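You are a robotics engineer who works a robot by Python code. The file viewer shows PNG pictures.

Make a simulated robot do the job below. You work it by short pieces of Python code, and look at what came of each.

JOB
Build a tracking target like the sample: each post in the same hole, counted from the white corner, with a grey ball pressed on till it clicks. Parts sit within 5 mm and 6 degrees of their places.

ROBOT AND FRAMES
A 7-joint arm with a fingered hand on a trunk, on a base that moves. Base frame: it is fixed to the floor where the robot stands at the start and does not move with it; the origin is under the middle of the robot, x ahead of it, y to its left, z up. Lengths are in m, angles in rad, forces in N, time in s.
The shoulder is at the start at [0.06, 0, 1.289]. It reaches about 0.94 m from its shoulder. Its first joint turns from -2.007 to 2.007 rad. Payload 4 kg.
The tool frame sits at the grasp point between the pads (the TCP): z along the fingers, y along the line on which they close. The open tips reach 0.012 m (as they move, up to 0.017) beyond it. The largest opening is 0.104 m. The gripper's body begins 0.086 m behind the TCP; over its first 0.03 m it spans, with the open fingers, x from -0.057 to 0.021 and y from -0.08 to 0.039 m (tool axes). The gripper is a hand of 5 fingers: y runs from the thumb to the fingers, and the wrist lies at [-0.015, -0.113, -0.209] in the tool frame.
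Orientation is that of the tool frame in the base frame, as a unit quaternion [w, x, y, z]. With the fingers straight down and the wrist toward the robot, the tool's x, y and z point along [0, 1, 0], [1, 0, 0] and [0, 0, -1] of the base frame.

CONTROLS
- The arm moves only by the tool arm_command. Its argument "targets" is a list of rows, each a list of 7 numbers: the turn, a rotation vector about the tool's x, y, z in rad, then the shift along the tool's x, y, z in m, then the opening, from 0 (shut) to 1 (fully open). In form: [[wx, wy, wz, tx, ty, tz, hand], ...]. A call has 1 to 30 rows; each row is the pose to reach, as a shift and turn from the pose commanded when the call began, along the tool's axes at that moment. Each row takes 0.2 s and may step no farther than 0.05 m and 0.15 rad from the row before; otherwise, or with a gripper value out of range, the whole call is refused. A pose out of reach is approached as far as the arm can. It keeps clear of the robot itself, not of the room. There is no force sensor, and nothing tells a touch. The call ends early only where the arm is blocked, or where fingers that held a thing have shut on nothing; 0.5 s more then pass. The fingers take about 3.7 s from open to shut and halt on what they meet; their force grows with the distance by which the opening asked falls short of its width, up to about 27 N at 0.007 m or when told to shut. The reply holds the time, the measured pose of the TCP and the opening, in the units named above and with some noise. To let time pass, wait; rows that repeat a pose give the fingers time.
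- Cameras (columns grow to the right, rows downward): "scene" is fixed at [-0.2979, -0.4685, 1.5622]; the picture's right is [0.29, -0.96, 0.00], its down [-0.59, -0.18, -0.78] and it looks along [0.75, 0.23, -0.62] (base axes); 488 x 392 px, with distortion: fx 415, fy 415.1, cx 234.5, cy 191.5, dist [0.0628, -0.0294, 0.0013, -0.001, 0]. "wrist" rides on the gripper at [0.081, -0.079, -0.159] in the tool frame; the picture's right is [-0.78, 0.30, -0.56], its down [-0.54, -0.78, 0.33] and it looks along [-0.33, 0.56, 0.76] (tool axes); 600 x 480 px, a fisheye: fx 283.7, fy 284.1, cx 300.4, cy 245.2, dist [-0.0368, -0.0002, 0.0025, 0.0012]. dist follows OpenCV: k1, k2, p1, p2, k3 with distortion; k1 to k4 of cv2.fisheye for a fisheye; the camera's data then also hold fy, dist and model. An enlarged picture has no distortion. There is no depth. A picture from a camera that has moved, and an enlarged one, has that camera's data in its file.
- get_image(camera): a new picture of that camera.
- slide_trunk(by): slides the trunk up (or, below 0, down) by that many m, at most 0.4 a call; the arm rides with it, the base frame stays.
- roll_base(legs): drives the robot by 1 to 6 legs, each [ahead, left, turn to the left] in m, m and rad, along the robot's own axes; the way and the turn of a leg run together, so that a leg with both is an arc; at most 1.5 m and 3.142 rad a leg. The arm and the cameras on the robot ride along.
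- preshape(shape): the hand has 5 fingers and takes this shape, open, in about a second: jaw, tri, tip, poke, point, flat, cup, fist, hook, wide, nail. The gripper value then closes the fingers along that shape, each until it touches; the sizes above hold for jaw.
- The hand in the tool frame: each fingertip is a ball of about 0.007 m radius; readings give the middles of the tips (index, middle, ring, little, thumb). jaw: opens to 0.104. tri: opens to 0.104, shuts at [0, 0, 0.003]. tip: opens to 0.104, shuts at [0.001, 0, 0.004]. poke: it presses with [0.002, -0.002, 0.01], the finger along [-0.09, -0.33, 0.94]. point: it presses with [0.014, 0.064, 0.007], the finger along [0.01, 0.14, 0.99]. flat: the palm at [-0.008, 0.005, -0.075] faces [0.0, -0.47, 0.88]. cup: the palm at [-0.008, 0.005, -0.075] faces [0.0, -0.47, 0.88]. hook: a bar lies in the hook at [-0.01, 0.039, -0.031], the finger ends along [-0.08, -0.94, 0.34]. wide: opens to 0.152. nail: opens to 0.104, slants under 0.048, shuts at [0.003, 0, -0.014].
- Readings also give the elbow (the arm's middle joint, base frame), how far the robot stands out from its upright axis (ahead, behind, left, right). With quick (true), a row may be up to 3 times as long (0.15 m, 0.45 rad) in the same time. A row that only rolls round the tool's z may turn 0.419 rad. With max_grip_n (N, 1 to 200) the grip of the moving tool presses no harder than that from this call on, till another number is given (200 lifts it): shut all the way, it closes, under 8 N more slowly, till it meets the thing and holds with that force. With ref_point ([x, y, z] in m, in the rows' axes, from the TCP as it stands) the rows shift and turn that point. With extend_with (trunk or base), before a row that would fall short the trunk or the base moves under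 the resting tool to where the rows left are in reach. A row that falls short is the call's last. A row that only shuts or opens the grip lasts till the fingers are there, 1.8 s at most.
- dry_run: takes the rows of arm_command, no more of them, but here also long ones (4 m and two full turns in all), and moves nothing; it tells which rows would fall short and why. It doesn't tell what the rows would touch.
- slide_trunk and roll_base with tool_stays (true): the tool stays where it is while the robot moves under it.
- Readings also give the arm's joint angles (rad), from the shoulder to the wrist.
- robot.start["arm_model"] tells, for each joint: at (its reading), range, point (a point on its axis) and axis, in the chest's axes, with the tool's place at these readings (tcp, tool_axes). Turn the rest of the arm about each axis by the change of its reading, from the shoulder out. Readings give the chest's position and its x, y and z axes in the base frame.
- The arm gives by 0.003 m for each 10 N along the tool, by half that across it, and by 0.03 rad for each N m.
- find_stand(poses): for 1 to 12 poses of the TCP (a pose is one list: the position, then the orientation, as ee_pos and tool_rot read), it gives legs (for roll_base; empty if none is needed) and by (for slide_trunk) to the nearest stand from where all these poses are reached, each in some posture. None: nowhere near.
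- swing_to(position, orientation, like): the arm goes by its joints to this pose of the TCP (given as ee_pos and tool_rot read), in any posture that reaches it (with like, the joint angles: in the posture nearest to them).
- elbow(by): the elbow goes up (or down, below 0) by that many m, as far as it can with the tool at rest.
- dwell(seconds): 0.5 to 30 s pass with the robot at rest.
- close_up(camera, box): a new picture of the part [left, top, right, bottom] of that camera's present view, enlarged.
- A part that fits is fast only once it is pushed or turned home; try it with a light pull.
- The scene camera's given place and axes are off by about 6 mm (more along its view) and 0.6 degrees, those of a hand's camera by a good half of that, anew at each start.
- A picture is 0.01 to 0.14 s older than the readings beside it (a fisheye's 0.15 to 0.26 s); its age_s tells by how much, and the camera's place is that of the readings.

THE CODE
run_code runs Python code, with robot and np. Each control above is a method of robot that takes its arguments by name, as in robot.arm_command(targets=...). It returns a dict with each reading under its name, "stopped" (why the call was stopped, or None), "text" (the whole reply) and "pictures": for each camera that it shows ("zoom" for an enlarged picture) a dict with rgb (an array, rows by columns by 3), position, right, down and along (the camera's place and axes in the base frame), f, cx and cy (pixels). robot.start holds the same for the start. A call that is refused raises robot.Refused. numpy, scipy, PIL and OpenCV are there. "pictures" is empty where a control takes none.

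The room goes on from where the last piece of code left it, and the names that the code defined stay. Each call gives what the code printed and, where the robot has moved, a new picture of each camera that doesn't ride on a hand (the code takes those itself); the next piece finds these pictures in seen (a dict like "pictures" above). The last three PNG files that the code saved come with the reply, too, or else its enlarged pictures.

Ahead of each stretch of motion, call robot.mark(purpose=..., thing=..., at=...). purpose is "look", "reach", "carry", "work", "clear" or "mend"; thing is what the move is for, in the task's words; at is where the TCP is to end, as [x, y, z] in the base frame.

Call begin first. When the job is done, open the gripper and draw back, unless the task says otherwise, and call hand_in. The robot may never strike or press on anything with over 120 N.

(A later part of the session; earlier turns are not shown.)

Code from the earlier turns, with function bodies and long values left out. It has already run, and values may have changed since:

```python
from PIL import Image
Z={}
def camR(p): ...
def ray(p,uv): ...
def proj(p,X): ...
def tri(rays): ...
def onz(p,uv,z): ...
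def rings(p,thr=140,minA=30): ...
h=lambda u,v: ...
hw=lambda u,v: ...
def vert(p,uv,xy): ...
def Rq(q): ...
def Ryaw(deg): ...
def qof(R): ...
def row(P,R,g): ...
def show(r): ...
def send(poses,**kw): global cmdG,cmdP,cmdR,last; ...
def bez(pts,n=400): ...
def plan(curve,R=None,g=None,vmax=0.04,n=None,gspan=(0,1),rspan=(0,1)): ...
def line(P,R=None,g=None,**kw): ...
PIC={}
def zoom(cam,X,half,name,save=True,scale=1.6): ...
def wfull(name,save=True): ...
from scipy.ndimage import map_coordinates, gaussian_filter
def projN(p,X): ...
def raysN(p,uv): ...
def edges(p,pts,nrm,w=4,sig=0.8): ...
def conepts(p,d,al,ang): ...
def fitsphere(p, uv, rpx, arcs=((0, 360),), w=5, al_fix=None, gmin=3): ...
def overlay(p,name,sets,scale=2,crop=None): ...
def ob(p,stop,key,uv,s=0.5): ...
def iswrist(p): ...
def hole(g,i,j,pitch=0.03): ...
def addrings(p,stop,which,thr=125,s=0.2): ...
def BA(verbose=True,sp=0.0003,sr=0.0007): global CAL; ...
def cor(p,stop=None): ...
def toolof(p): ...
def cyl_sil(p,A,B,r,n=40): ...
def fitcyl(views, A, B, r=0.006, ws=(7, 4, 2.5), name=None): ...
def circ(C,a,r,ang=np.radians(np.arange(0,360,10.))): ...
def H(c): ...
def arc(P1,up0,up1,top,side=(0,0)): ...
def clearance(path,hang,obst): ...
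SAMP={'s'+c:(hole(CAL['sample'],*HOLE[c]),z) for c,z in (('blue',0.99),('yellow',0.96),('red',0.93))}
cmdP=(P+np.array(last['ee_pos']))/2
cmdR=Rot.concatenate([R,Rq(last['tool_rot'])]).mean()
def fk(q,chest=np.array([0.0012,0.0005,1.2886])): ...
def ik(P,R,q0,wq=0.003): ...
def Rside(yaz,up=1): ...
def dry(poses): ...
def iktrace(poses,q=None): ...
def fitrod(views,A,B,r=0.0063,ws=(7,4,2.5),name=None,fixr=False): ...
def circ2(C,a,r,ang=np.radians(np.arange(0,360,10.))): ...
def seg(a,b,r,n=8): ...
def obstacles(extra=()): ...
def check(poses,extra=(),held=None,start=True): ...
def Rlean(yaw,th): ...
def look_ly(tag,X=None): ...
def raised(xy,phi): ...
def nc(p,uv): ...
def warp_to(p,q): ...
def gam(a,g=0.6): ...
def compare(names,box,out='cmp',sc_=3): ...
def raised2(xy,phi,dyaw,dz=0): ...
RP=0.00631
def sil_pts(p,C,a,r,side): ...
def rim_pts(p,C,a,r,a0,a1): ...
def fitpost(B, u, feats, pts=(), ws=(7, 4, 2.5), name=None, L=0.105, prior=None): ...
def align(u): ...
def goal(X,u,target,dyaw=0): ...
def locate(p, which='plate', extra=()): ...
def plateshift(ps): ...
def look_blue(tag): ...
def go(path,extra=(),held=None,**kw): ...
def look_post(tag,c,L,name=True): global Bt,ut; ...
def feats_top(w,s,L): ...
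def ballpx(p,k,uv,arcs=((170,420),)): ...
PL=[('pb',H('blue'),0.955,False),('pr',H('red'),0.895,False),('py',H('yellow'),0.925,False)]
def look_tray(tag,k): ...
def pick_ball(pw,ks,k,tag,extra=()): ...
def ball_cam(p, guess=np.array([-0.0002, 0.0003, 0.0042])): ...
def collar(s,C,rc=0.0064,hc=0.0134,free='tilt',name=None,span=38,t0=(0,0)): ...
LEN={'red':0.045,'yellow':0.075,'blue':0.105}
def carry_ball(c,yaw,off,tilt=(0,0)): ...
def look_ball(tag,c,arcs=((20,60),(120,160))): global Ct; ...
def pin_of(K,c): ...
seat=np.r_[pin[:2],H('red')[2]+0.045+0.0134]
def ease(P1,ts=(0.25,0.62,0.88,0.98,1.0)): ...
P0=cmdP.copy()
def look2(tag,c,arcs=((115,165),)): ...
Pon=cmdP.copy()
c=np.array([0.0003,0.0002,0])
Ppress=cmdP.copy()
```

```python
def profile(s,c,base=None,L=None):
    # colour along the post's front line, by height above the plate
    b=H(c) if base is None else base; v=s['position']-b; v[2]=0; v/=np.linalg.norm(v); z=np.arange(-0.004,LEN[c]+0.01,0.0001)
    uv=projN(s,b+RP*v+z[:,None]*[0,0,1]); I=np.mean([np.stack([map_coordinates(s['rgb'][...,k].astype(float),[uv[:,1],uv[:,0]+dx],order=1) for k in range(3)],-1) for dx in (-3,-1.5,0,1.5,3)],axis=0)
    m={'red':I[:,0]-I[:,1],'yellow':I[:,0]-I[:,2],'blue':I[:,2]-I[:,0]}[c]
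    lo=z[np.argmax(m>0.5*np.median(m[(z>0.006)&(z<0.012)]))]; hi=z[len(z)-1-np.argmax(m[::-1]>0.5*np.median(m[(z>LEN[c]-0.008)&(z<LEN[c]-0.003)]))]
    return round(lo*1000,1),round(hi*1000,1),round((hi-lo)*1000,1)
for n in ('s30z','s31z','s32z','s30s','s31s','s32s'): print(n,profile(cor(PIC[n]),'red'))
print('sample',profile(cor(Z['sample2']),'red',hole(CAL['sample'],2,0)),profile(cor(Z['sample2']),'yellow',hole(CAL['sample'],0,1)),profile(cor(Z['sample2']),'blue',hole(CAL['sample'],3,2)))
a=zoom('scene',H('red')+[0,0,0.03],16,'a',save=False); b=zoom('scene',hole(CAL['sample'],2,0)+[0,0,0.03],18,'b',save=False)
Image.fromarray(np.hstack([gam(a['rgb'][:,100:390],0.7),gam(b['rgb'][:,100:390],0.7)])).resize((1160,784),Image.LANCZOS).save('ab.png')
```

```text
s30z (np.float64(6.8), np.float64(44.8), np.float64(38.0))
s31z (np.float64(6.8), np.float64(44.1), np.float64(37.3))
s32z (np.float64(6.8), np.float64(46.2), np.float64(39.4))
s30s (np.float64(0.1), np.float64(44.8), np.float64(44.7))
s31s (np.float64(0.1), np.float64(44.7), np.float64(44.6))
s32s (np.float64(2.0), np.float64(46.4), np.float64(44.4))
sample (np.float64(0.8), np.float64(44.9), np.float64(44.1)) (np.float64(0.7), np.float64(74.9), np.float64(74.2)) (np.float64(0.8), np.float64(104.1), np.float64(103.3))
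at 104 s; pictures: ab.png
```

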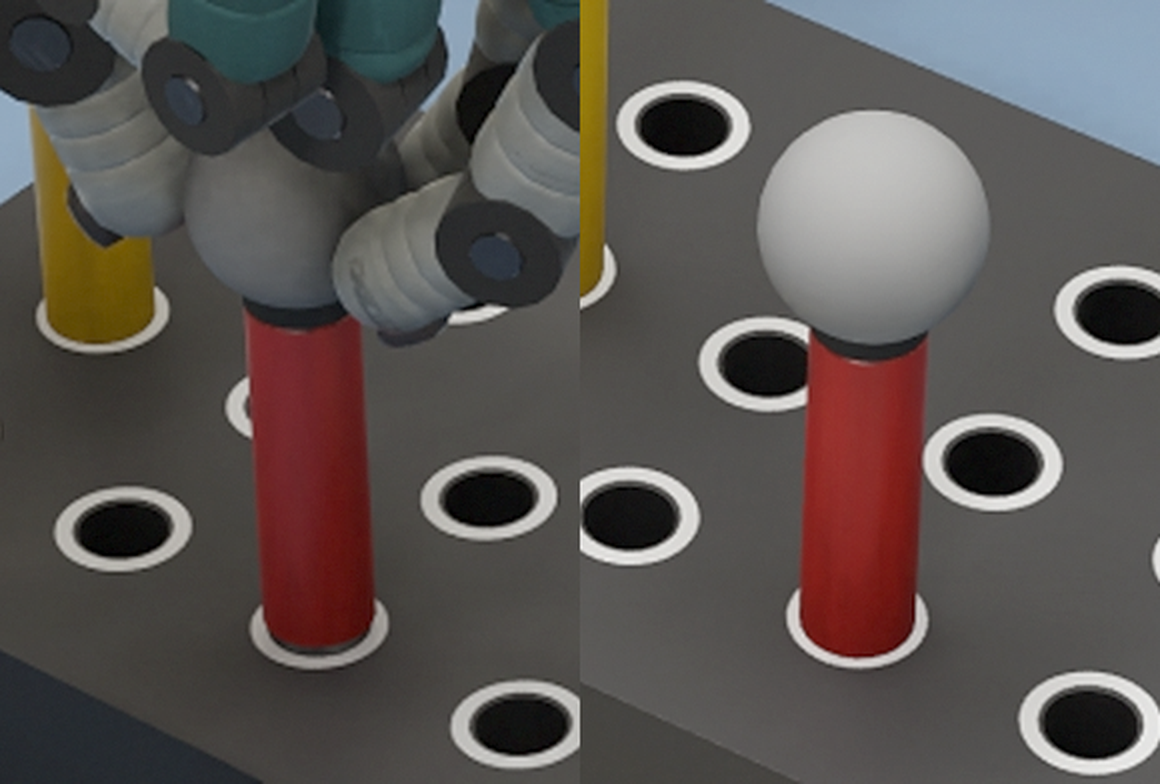

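```python
def reseat_release(d):
    P0=cmdP.copy(); robot.mark(purpose='work',thing='grey ball',at=(P0-[0,0,d]).tolist())
    send([(P0-[0,0,d*t],cmdR,0) for t in (0.4,0.8,1)])
    robot.mark(purpose='clear',thing='grey ball',at=cmdP.tolist())
    return send([(cmdP+[0,0,0.001],cmdR,0.0),(cmdP+[0,0,0.001],cmdR,0.40)])
def to_ball(k,up):
    Pb=CAL['pt'][k]; P1=np.array([Pb[0]+0.0003,Pb[1]+0.0025,0.89])
    path=plan(arc(P1,up,0.02,1.07),Ryaw(-88),vmax=0.044,rspan=(0.1,0.9))
    clearance(path,0.012,SAMP)
    robot.mark(purpose='reach',thing='grey ball',at=[P1[0],P1[1],0.86])
    return go(path,PL)
r=reseat_release(0.004)
PL=[('pb',H('blue'),0.955,False),('pr',H('red'),0.904,True),('py',H('yellow'),0.925,False)]
r=to_ball('b2',0.05)
zoom('scene',[0.56,-0.10,0.885],33,'s33p'); pw,ps=look_tray('s33','b2')
```

```text
t 105.5 stopped None pos [0.5381, -0.0999, 0.9056] cmd [ 0.5394 -0.1002  0.9052] rot err(deg,base) [-0.23  0.11  0.29] w 0.0176
  tips [[0.0089, 0.0151, 0.004], [-0.009, 0.0153, 0.004], [-0.0247, -0.005, -0.0629], [-0.0361, -0.0064, -0.0695], [0.0002, -0.0176, 0.0033]]
  joints [0.141, 1.148, 0.218, 1.599, 1.848, -0.888, -0.553] chest [0.004, 0.0012, 1.2884]
t 107.4 stopped None pos [0.5384, -0.1003, 0.9051] cmd [ 0.5394 -0.1002  0.9062] rot err(deg,base) [-0.12  0.11  0.06] w 0.0408
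  tips [[0.009, 0.0284, 0.004], [-0.0085, 0.0284, 0.0045], [-0.025, -0.0061, -0.0571], [-0.0371, -0.0078, -0.0612], [0.0003, -0.0295, 0.0028]]
  joints [0.141, 1.148, 0.218, 1.597, 1.848, -0.888, -0.555] chest [0.0043, 0.0011, 1.2884]
  clear sblue 0.052;  clear syellow 0.082;  clear sred 0.122; rows 23 max step 0.042 zmax 1.053
  near: {'pb': (0.018, 0, [0.008, 0.048, -0.035]), 'pr': (0.012, 0, [0.0, -0.03, -0.015]), 'py': (0.032, 0, [0.0, -0.034, -0.025])}
t 113.2 stopped None pos [0.3271, -0.6144, 0.8922] cmd [ 0.3274 -0.613   0.89  ] rot err(deg,base) [-0.    0.23  0.18] w 0.0408
  tips [[0.009, 0.0284, 0.004], [-0.0085, 0.0284, 0.0045], [-0.0248, -0.0067, -0.0551], [-0.0371, -0.0078, -0.0612], [0.0003, -0.0295, 0.0028]]
  joints [1.133, 1.316, 0.035, 1.152, 1.791, -0.278, -1.487] chest [0.0015, -0.0015, 1.2886]
[ 0.3275 -0.6152  0.8932] [ 0.0002 -0.0022  0.0032]
at 113 s; pictures: scene, s33p.png, s33w.png, s33s.png
```

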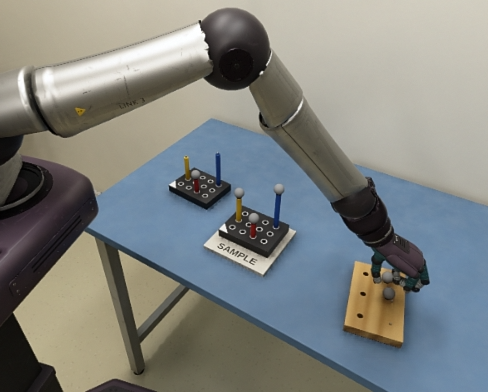

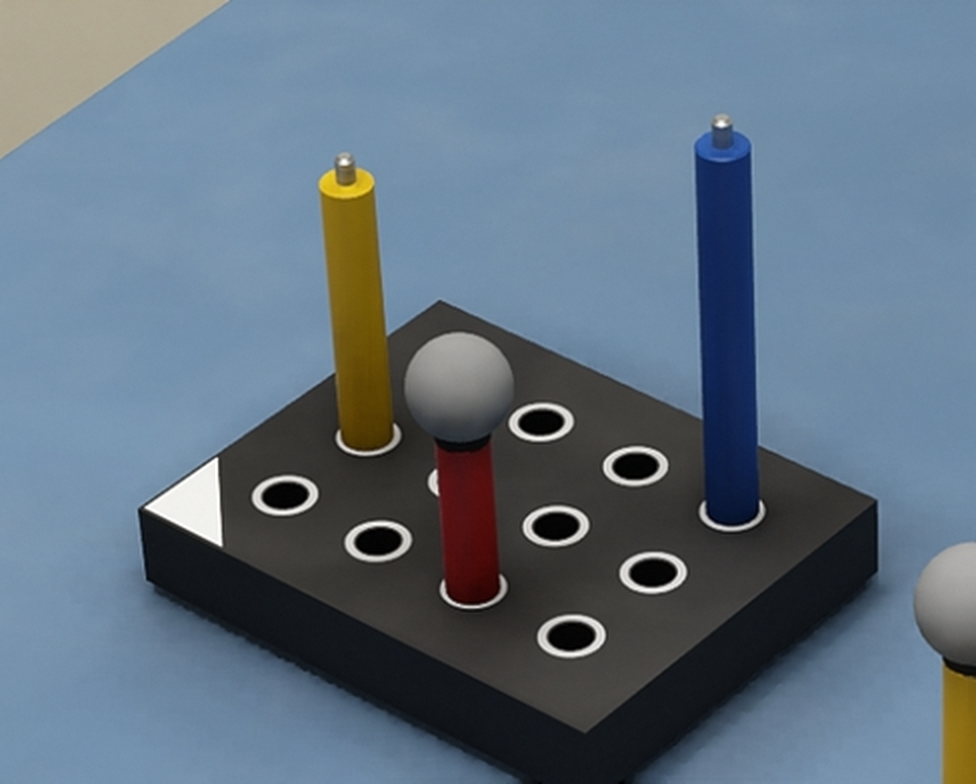

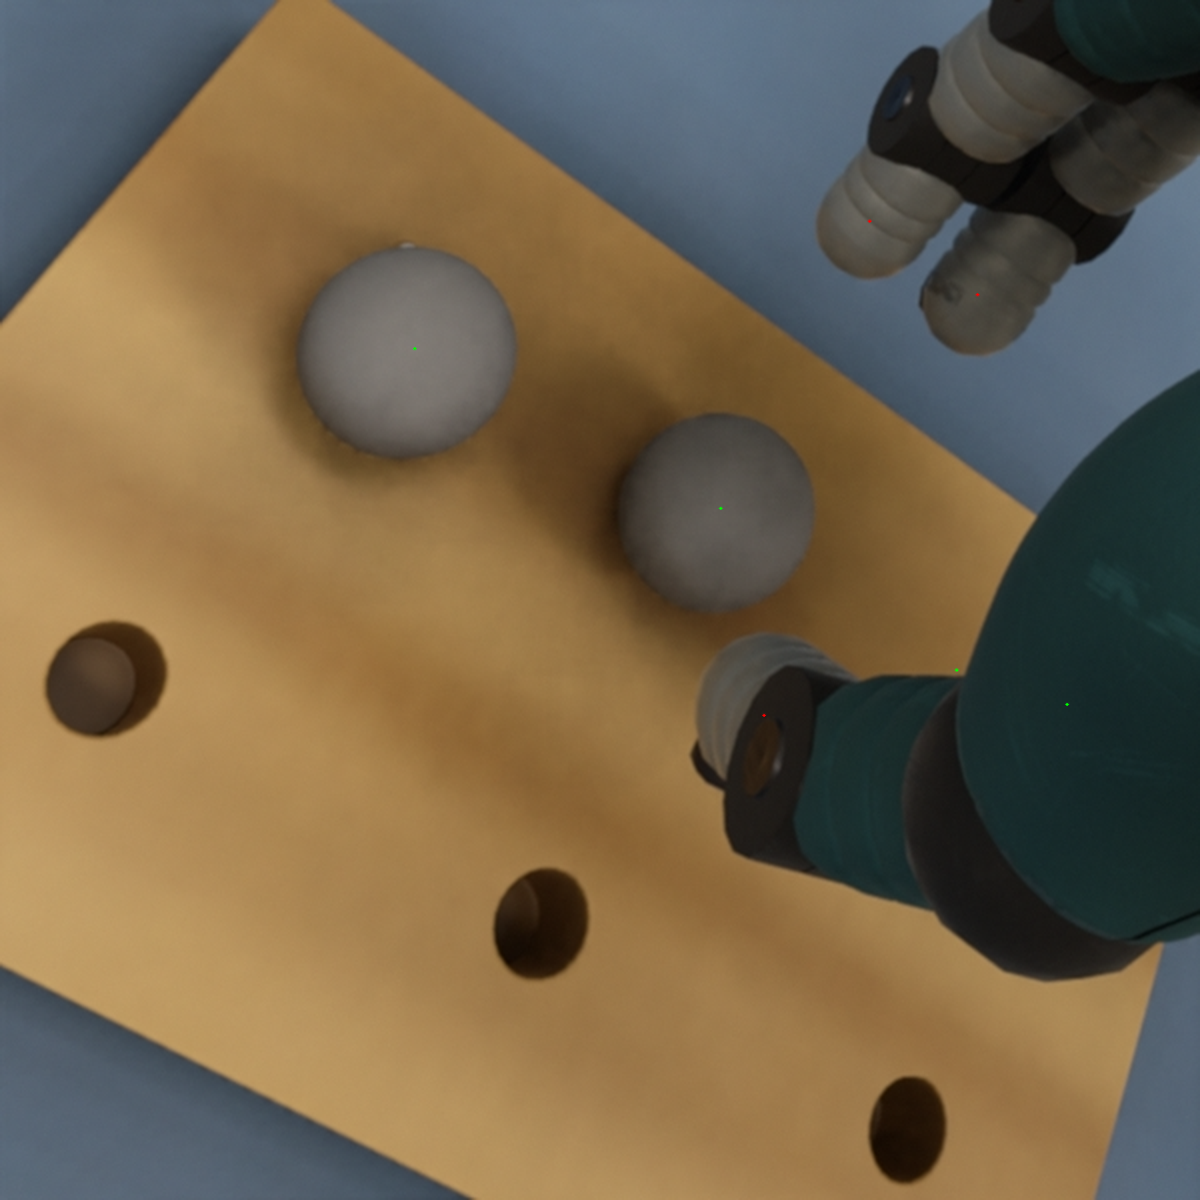

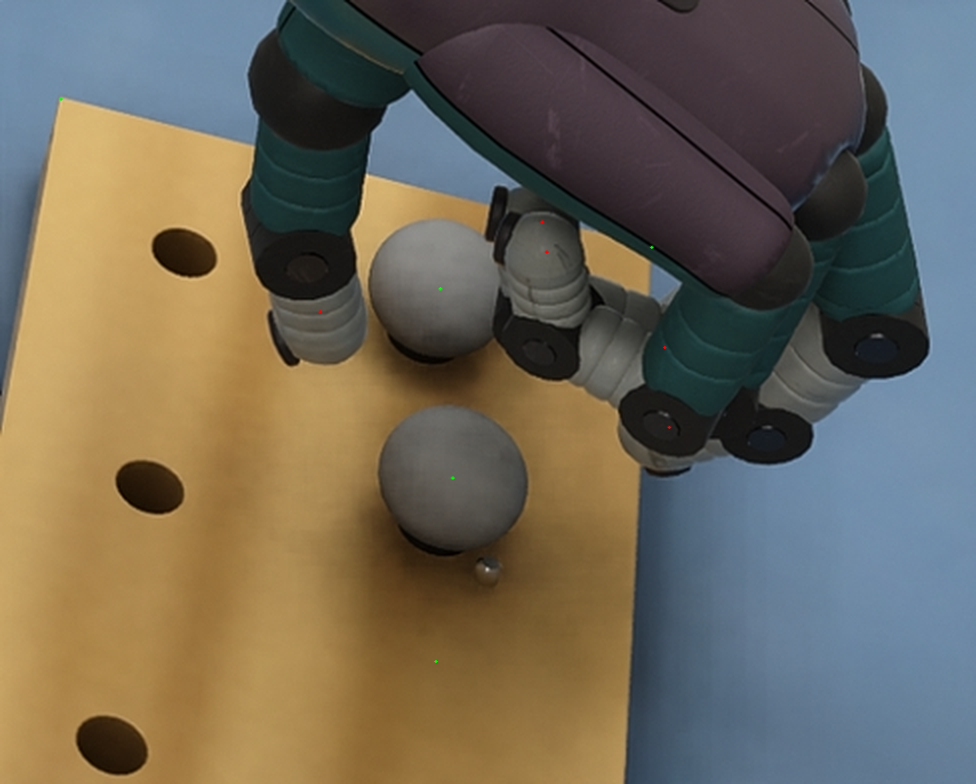

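```python
def pick_ball(pw,ks,k,tag,extra=()):
    q=cor(pw)
    ex=[(pw,CAL['pt'][j],ballpx(pw,j,projN(q,CAL['pt'][j])[0],((200,460),)),0.4) for j in ks]+list(extra)
    fix,(P,R)=locate(pw,extra=ex); e=R.inv().apply(CAL['pt'][k]-P); print('ball in tool',e,P-cmdP)
    P1=cmdP+R.apply(e-[-0.0003,0.0008,0.0050]); assert np.linalg.norm(P1[:2]-cmdP[:2])<0.005 and 0.855<P1[2]<0.863
    robot.mark(purpose='reach',thing='grey ball',at=P1.tolist())
    r=send(line(P1,n=5)+[(P1,cmdR,0.0)],max_grip_n=6)
    pw,ps=zoom('wrist',cmdP+[0,0,-0.005],50,tag+'w'),zoom('scene',cmdP+[0,0,0.005],26,tag+'s')
    f=ball_cam(pw); o,d=ray(cor(pw),f['uv']); X=o+d*0.01248/np.sin(f['al']); s=cor(ps); D=np.linalg.norm(X-s['position'])
    fs=fitsphere(s,projN(s,X)[0],0.0125*s['f']/D,((50,75),(145,175),(225,255)),w=8,al_fix=np.arcsin(0.01248/D),gmin=1.5); o,d=ray(s,fs['uv']); C=o+d*D; print(C-X,fs['res'],'moved mm',(C-CAL['pt'][k])*1000)
    return collar(s,C,rc=0.0065,name=tag+'c')
tl=pick_ball(pw,('b1','b2'),'b2','s34')
```

```text
located by 0 rings [-0.0004 -0.0007 -0.0005  0.0002  0.0004  0.0006] rms 0.51
ball in tool [ 0.0001 -0.0004  0.0369] [-0.0003 -0.0029  0.0027]
t 116.3 stopped None pos [0.3256, -0.6142, 0.8588] cmd [ 0.3276 -0.6118  0.8581] rot err(deg,base) [-0.11 -0.    0.18] w 0.0175
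  tips [[0.0097, 0.0155, 0.0045], [-0.0082, 0.0148, 0.0042], [-0.0248, -0.007, -0.0601], [-0.0364, -0.0071, -0.0655], [-0.0004, -0.0174, 0.0024]]
  joints [1.1, 1.398, -0.024, 1.094, 1.775, -0.241, -1.417] chest [0.0016, -0.0016, 1.289]
ball in tool by size [0.001  0.0001 0.0033] on z=4mm [0.0006 0.0004 0.004 ] res 0.2
[-0.0003  0.0011 -0.0004] 0.2369916880433334 moved mm [0.5522 1.8994 0.5782]
collar [ 2.5 -1.2] res 0.08
at 116 s; pictures: scene, s34w.png, s34s.png, s34c.png
```

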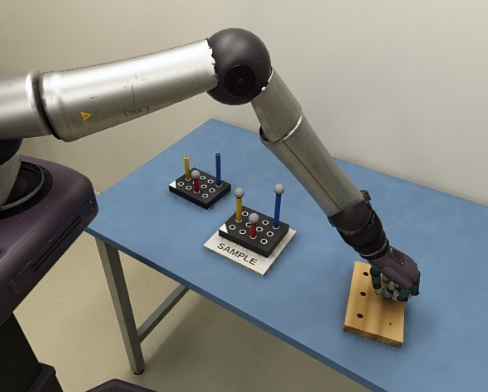

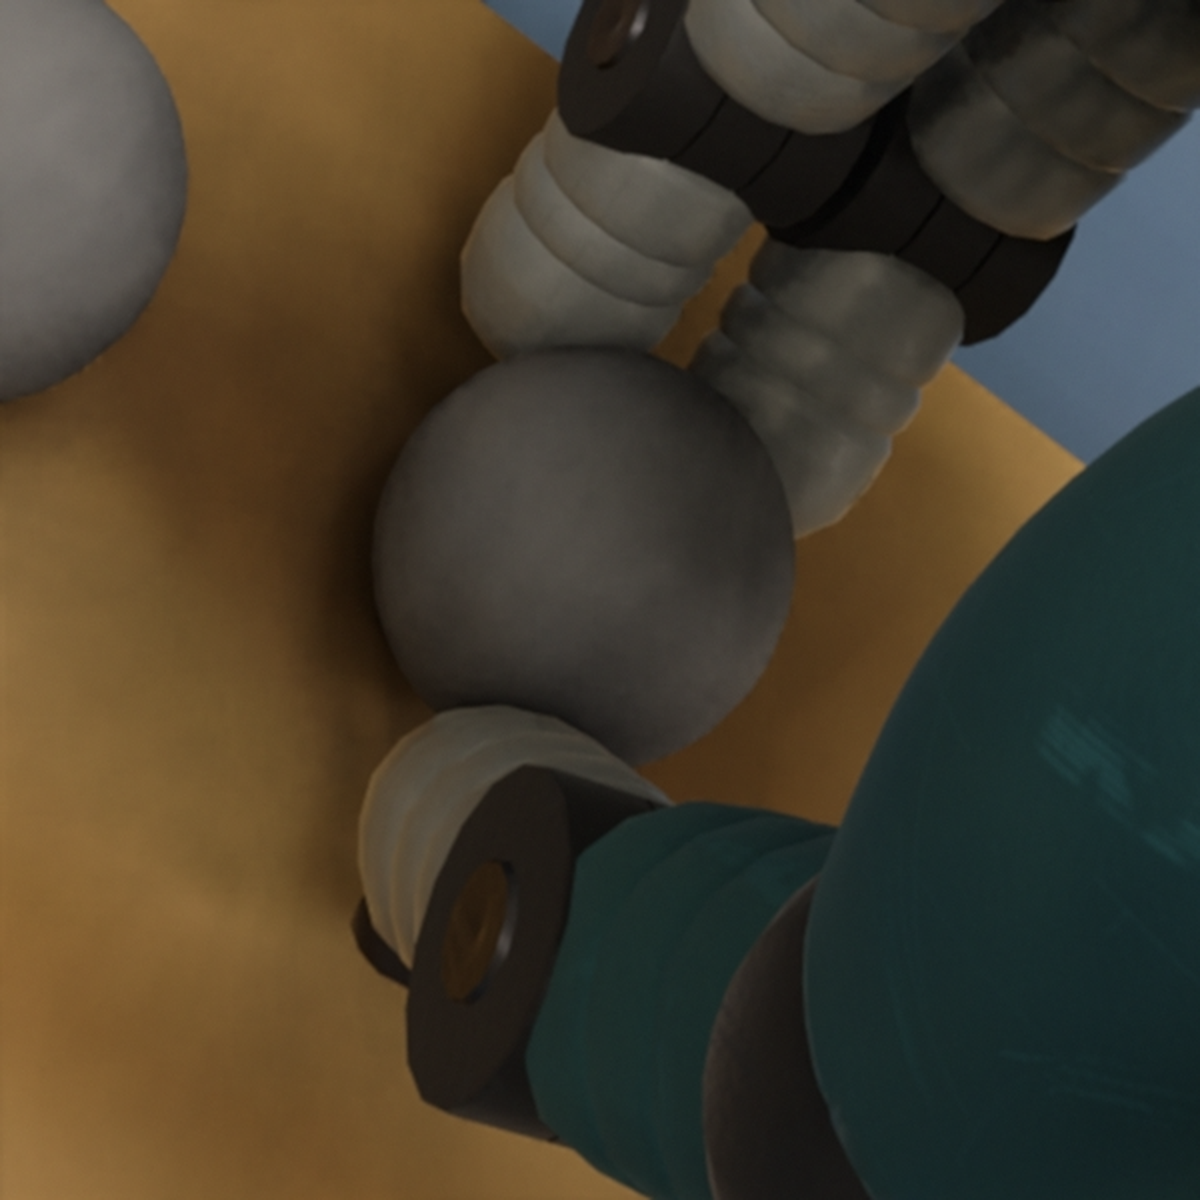

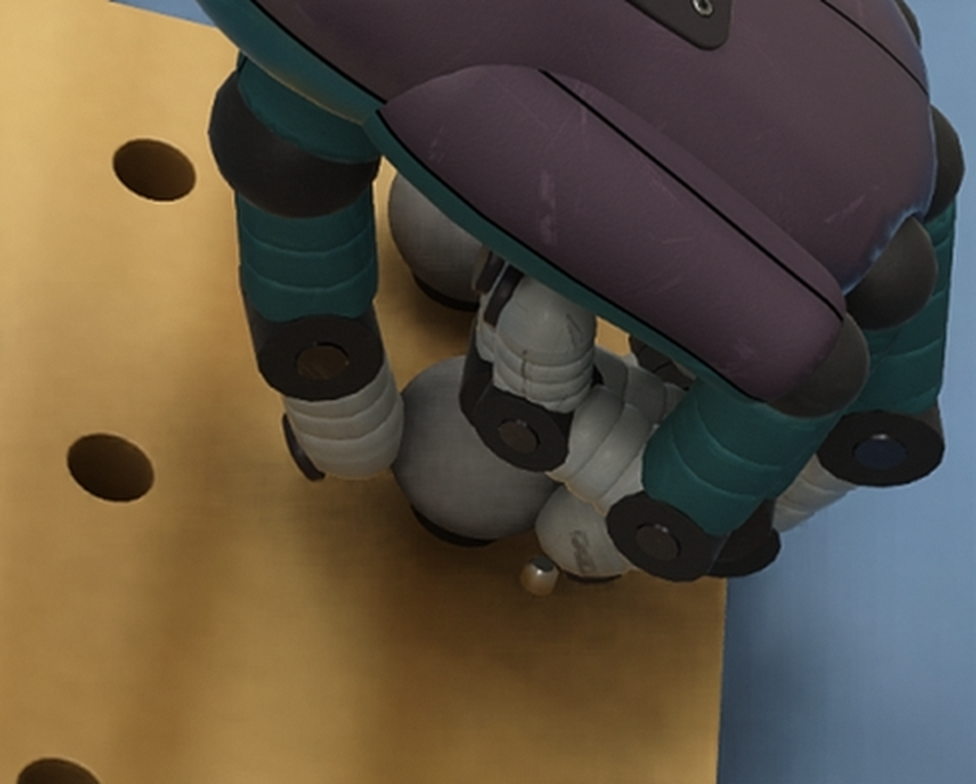

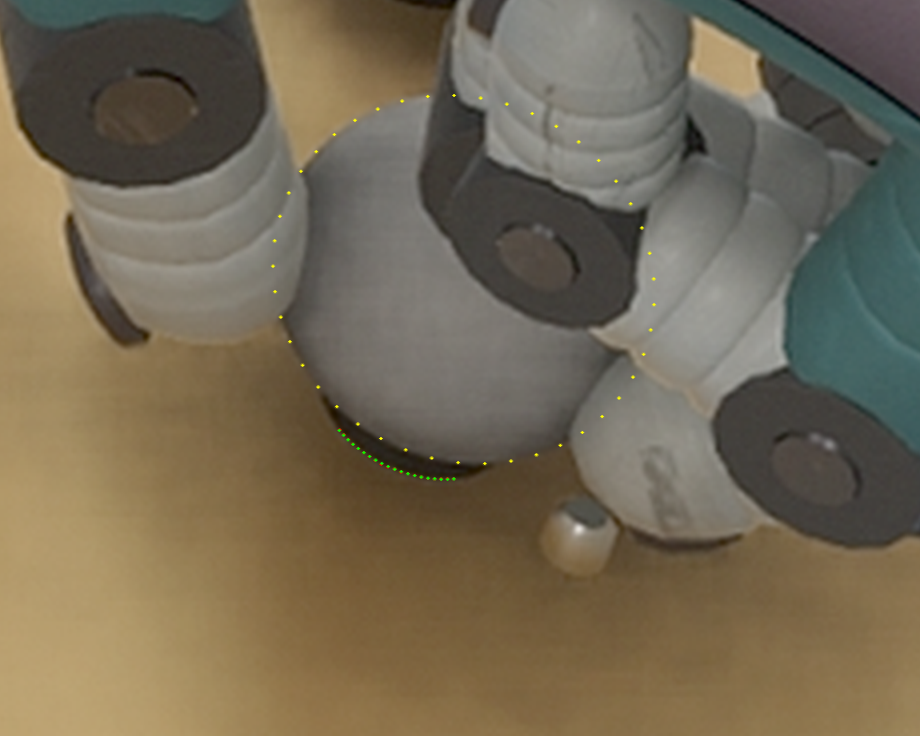

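```python
Ct=np.array([0.0009,0.0001,0.0034])
r=carry_ball('yellow',-58,np.array([-0.0014,-0.0009,0.0008]))
AR=((125,165),(215,245))
if not r['stopped']:
    K=look_ball('s35','yellow',AR); pin=pin_of(K,'yellow'); seat=np.r_[pin[:2],H('yellow')[2]+0.075+0.0134]
    o,d=ray(K['s'],K['fs']['uv']); collar(K['s'],o+d*np.linalg.norm(K['C']-o),rc=0.0065,span=55,name='s35c')
```

```text
clear sblue 0.05;  clear syellow 0.093;  clear sred 0.128;  clear red 0.072;  clear blue 0.061; rows 29 max step 0.036 zmax 1.06
  near: {'pb': (0.044, 28, [-0.048, 0.025, -0.022]), 'py': (0.04, 28, [0.0, -0.03, -0.015]), 'table': (0.037, 0, [0.005, 0.035, -0.01])}
t 123.2 stopped None pos [0.5848, -0.054, 0.9597] cmd [ 0.5869 -0.0542  0.9592] rot err(deg,base) [-0.08 -0.14  0.05] w 0.0166
  tips [[0.0097, 0.0155, 0.0045], [-0.0086, 0.0143, 0.0039], [-0.0255, -0.0055, -0.0642], [-0.0362, -0.0058, -0.0686], [-0.0004, -0.0174, 0.0024]]
  joints [0.12, 1.009, 0.255, 1.686, 1.595, -0.742, -0.787] chest [0.0016, 0.0003, 1.289]
located by 3 rings [-0.0001  0.0009 -0.0004 -0.0015 -0.0005  0.0016] rms 0.44
plate shift mm [-0.04  0.03  0.  ] 5
ball in tool by size [0.0008 0.0003 0.0038] on z=4mm [0.0006 0.0004 0.004 ] res 0.31
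ball-seat mm: wrist [-0.37  1.91 22.23] both [-0.17  1.34 21.99] miss 0.88 in tool [0.0006 0.0009 0.004 ] tool-cmd [-0.0018  0.0013  0.0008]
top [ 0.5858 -0.0548  0.9208] tilt deg [-0.54 -0.38] shoulder [ 0.5865 -0.0543  0.8458] foot [ 0.5867 -0.0542  0.8318] res 0.13 sd mm/deg [0.08 0.08 0.11] [0.18 0.18]
pin-hole mm [-0.55 -0.1  80.18]
collar [ 0.8 -2. ] res 0.05
at 123 s; pictures: scene, s35w.png, s35s.png, s35c.png
```

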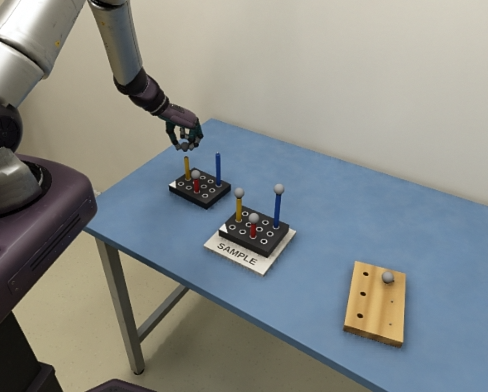

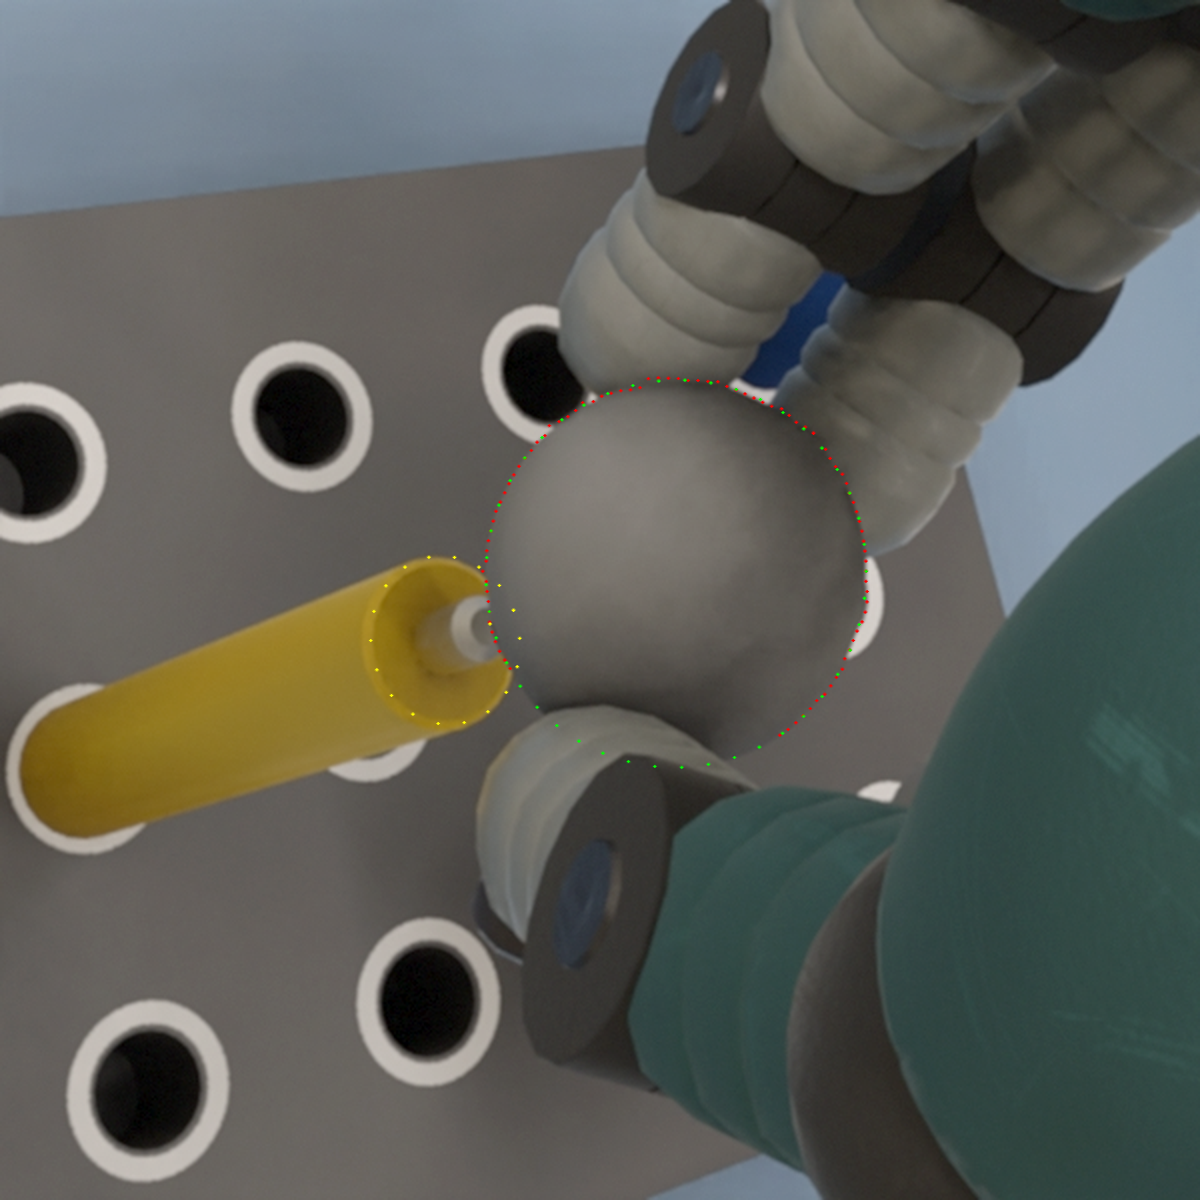

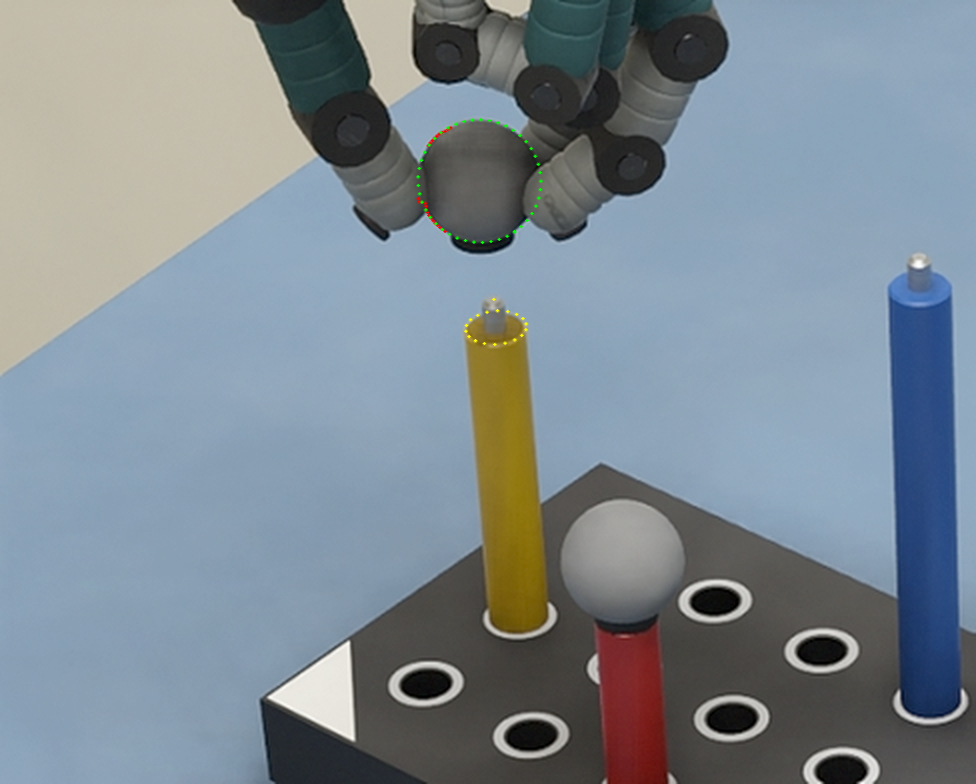

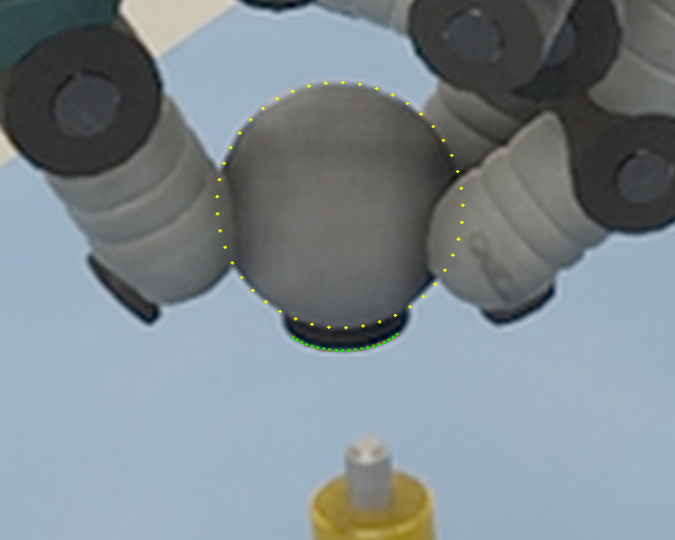

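```python
AR=((125,160),(205,290))
mouth=np.array([-0.0002,0.00045,0])
r=send(ease(cmdP+[-0.0001,-0.0006,-0.014]))
K=look2('s36','yellow',AR); e=K['C']+mouth-seat; print('mouth-pin',e*1000)
if np.linalg.norm(e[:2])<0.0017:
    P0=cmdP.copy(); c=np.r_[-0.8*e[:2],0]; D=e[2]-0.0037
    robot.mark(purpose='work',thing='grey ball',at=(P0+c-[0,0,D+0.007]).tolist())
    r=send([(P0+c-[0,0,D*t],cmdR,0) for t in (0.09,0.26,0.52,0.78,0.95,1)])
    K=look2('s37','yellow',AR)
```

```text
t 124.4 stopped None pos [0.5868, -0.0558, 0.9464] cmd [ 0.5868 -0.0548  0.9452] rot err(deg,base) [-0.16 -0.28  0.05] w 0.0166
  tips [[0.0097, 0.0155, 0.0045], [-0.0086, 0.0143, 0.0039], [-0.0255, -0.0055, -0.0642], [-0.0362, -0.0058, -0.0686], [-0.0004, -0.0174, 0.0024]]
  joints [0.115, 1.045, 0.243, 1.667, 1.571, -0.733, -0.761] chest [0.0017, 0.0004, 1.289]
located by 3 rings [-0.      0.0002  0.0012  0.      0.0008  0.0003] rms 0.47
plate shift mm [-0.04  0.03  0.  ] 5
ball in tool by size [0.0009 0.0002 0.0036] on z=4mm [0.0007 0.0004 0.004 ] res 0.24
ball-seat mm: wrist [ 0.38 -0.96  9.79] both [ 0.18 -1.51  8.82] miss 0.16 in tool [0.0004 0.0006 0.0045] tool-cmd [-0.001  -0.0012  0.0022]
to pin [ 0.92 -0.85  9.79] [ 0.73 -1.4   8.82]
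mouth-pin [ 0.5253 -0.9547  8.8195]
t 126.1 stopped None pos [0.5837, -0.0545, 0.9391] cmd [ 0.5864 -0.054   0.9401] rot err(deg,base) [-0.08 -0.14  0.05] w 0.0158
  tips [[0.0087, 0.0149, 0.0041], [-0.0083, 0.0139, 0.0035], [-0.0253, -0.005, -0.0629], [-0.0362, -0.0058, -0.0686], [0.0001, -0.0195, 0.0032]]
  joints [0.108, 1.059, 0.239, 1.665, 1.557, -0.733, -0.74] chest [0.0017, 0.0004, 1.289]
located by 3 rings [-0.0006  0.0003  0.0005 -0.001   0.0011  0.0003] rms 0.43
plate shift mm [-0.05  0.03  0.  ] 5
ball in tool by size [ 0.0006 -0.0005  0.0036] on z=4mm [ 0.0005 -0.0003  0.004 ] res 0.27
ball-seat mm: wrist [-1.85  1.05  2.42] both [-1.96  1.02  2.17] miss 0.27 in tool [ 0.0005 -0.0005  0.0039] tool-cmd [-0.0022 -0.0004 -0.    ]
to pin [-1.3   1.15  2.42] [-1.41  1.12  2.17]
at 126 s; pictures: scene, s37w.png, s37s.png, s37z.png
```

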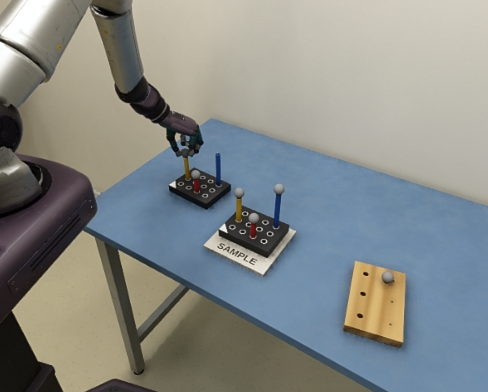

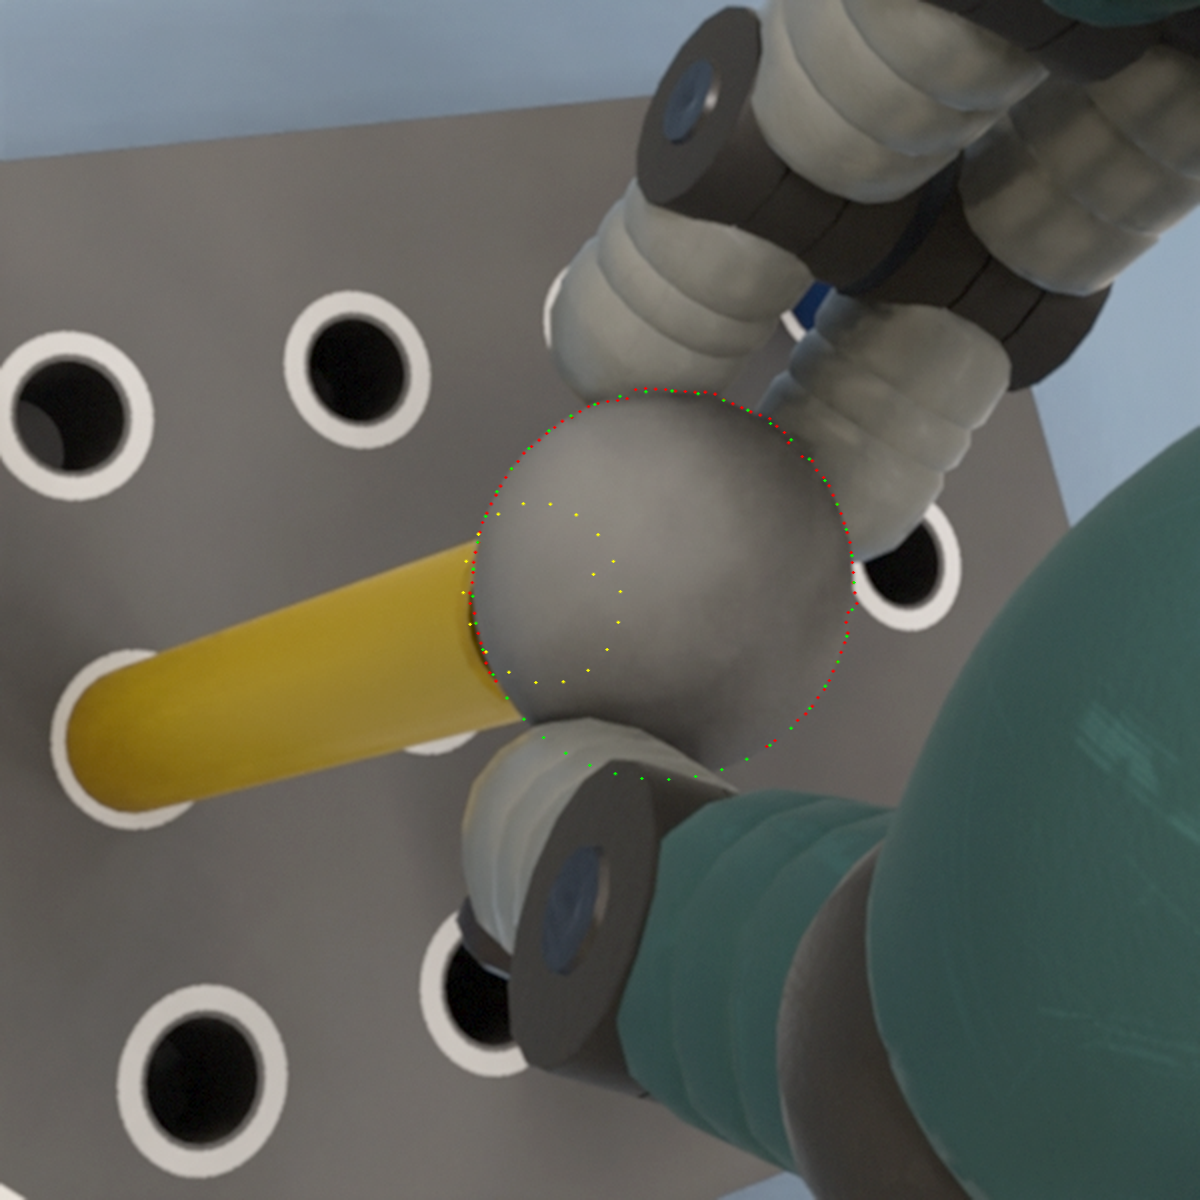

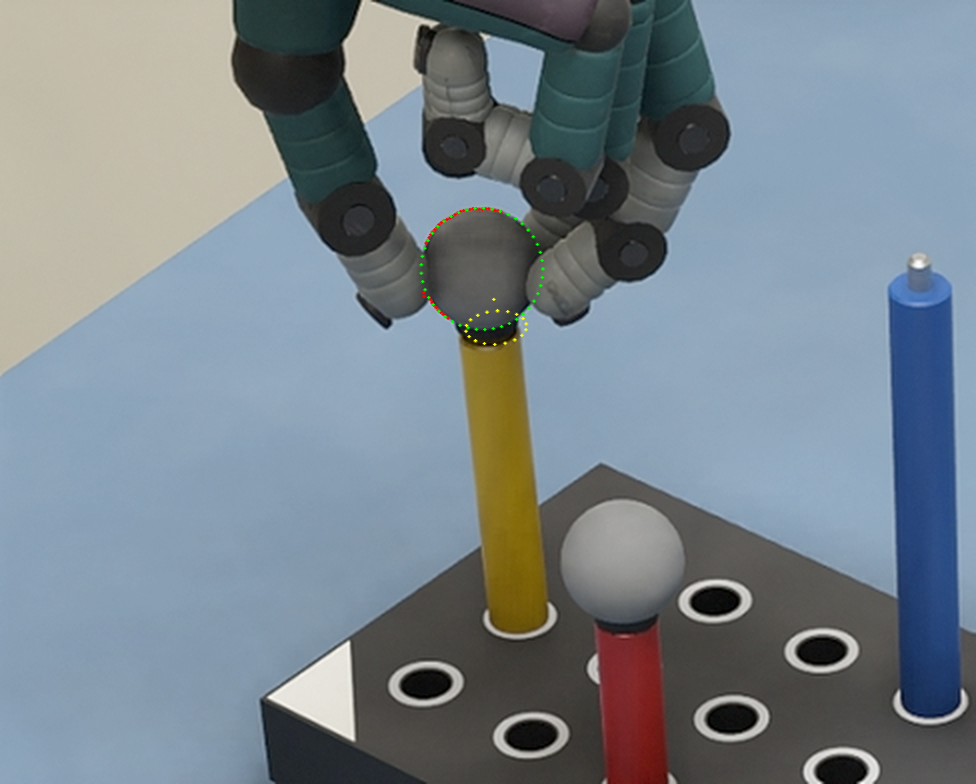

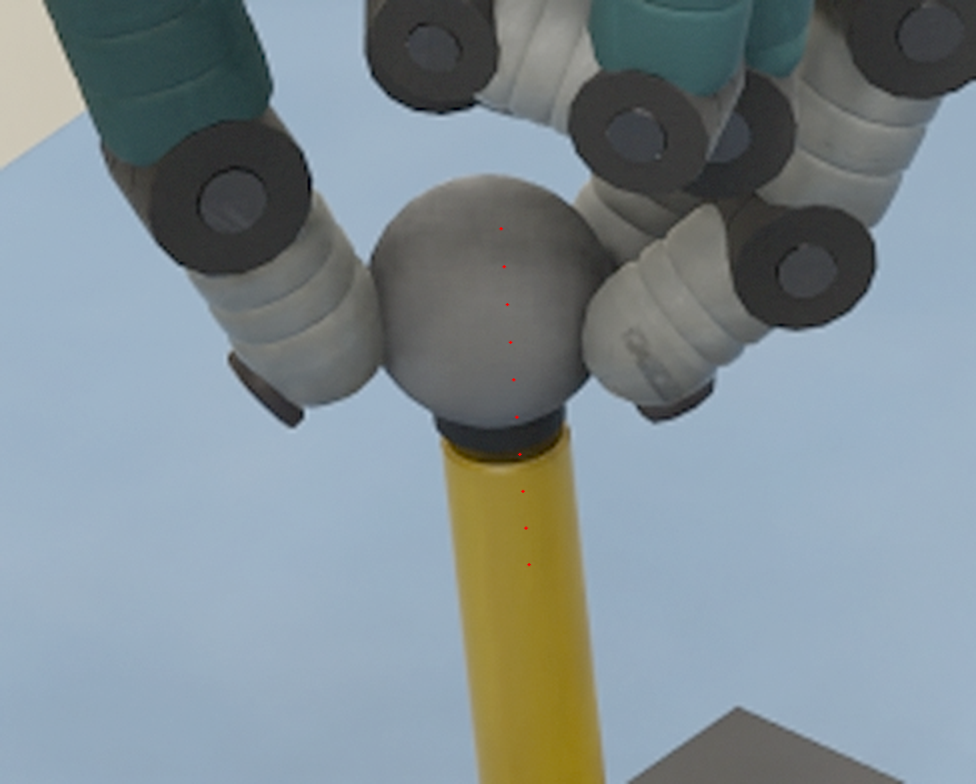

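```python
def press_pull(tag,col,c,D,AR):
    Pon=cmdP.copy(); robot.mark(purpose='work',thing='grey ball',at=(Pon+c-[0,0,D]).tolist())
    r=send([(Pon+c-[0,0,D*t],cmdR,0) for t in (0.05,0.16,0.33,0.54,0.75,0.91,0.985,1)],max_grip_n=15)
    K=look2(tag+'a',col,AR); print('pressed',profile(cor(PIC[tag+'as']),col))
    if r['stopped'] or (K['C']-seat)[2]>0.0008: return K
    Pp=cmdP.copy(); U=Pon[2]-0.0008-Pp[2]; robot.mark(purpose='work',thing='grey ball',at=(Pp+[0,0,U]).tolist())
    r=send([(Pp+[0,0,U*t],cmdR,0) for t in (0.25,0.58,0.83,0.97,1)],max_grip_n=5)
    K=look2(tag+'b',col,AR); print('pulled',profile(cor(PIC[tag+'bs']),col)); return K
print('before',profile(cor(PIC['s37s']),'yellow'))
K=press_pull('s38','yellow',np.array([0.001,-0.0004,0]),0.009,AR)
```

```text
before (np.float64(0.5), np.float64(74.5), np.float64(74.0))
t 127.7 stopped None pos [0.5868, -0.0564, 0.9365] cmd [ 0.5874 -0.0544  0.9311] rot err(deg,base) [-0.24 -0.43 -0.06] w 0.0159
  tips [[0.0086, 0.014, 0.003], [-0.0092, 0.0139, 0.0033], [-0.0249, -0.0036, -0.0647], [-0.0374, -0.0055, -0.0708], [0.0002, -0.0175, 0.0025]]
  joints [0.11, 1.073, 0.236, 1.648, 1.555, -0.731, -0.742] chest [0.0021, 0.0008, 1.2892]
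located by 3 rings [-0.0002  0.0008 -0.0001 -0.001  -0.0003  0.0004] rms 0.42
plate shift mm [-0.05  0.03  0.  ] 5
ball in tool by size [ 0.0005 -0.0004  0.0021] on z=4mm [-0.0004  0.0004  0.004 ] res 0.24
ball-seat mm: wrist [ 1.03 -0.83 -0.23] both [ 1.06 -0.76 -0.11] miss 0.02 in tool [ 0.0006 -0.0004  0.002 ] tool-cmd [-0.0003 -0.0017  0.0048]
to pin [ 1.58 -0.72 -0.23] [ 1.61 -0.65 -0.11]
pressed (np.float64(0.5), np.float64(75.1), np.float64(74.6))
t 129.2 stopped None pos [0.5856, -0.0557, 0.9389] cmd [ 0.5874 -0.0544  0.9393] rot err(deg,base) [-0.19 -0.17 -0.06] w 0.0153
  tips [[0.0073, 0.0145, 0.004], [-0.0091, 0.0138, 0.0033], [-0.0251, -0.0043, -0.0636], [-0.0357, -0.0058, -0.0683], [-0.0005, -0.0183, 0.0046]]
  joints [0.112, 1.061, 0.239, 1.662, 1.557, -0.731, -0.744] chest [0.003, 0.0009, 1.289]
located by 3 rings [-0.0005  0.0008 -0.0001 -0.0014 -0.0001  0.0001] rms 0.46
plate shift mm [-0.05  0.03  0.  ] 5
ball in tool by size [ 0.0007 -0.0002  0.0035] on z=4mm [ 0.0005 -0.      0.004 ] res 0.26
ball-seat mm: wrist [-0.44 -0.76  0.95] both [-0.46 -0.43  1.27] miss 0.26 in tool [ 0.0009 -0.0005  0.0032] tool-cmd [-0.002  -0.0016 -0.0008]
to pin [ 0.11 -0.66  0.95] [ 0.09 -0.33  1.27]
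pulled (np.float64(1.3), np.float64(75.5), np.float64(74.2))
at 129 s; pictures: scene, s38bw.png, s38bs.png, s38bz.png
```

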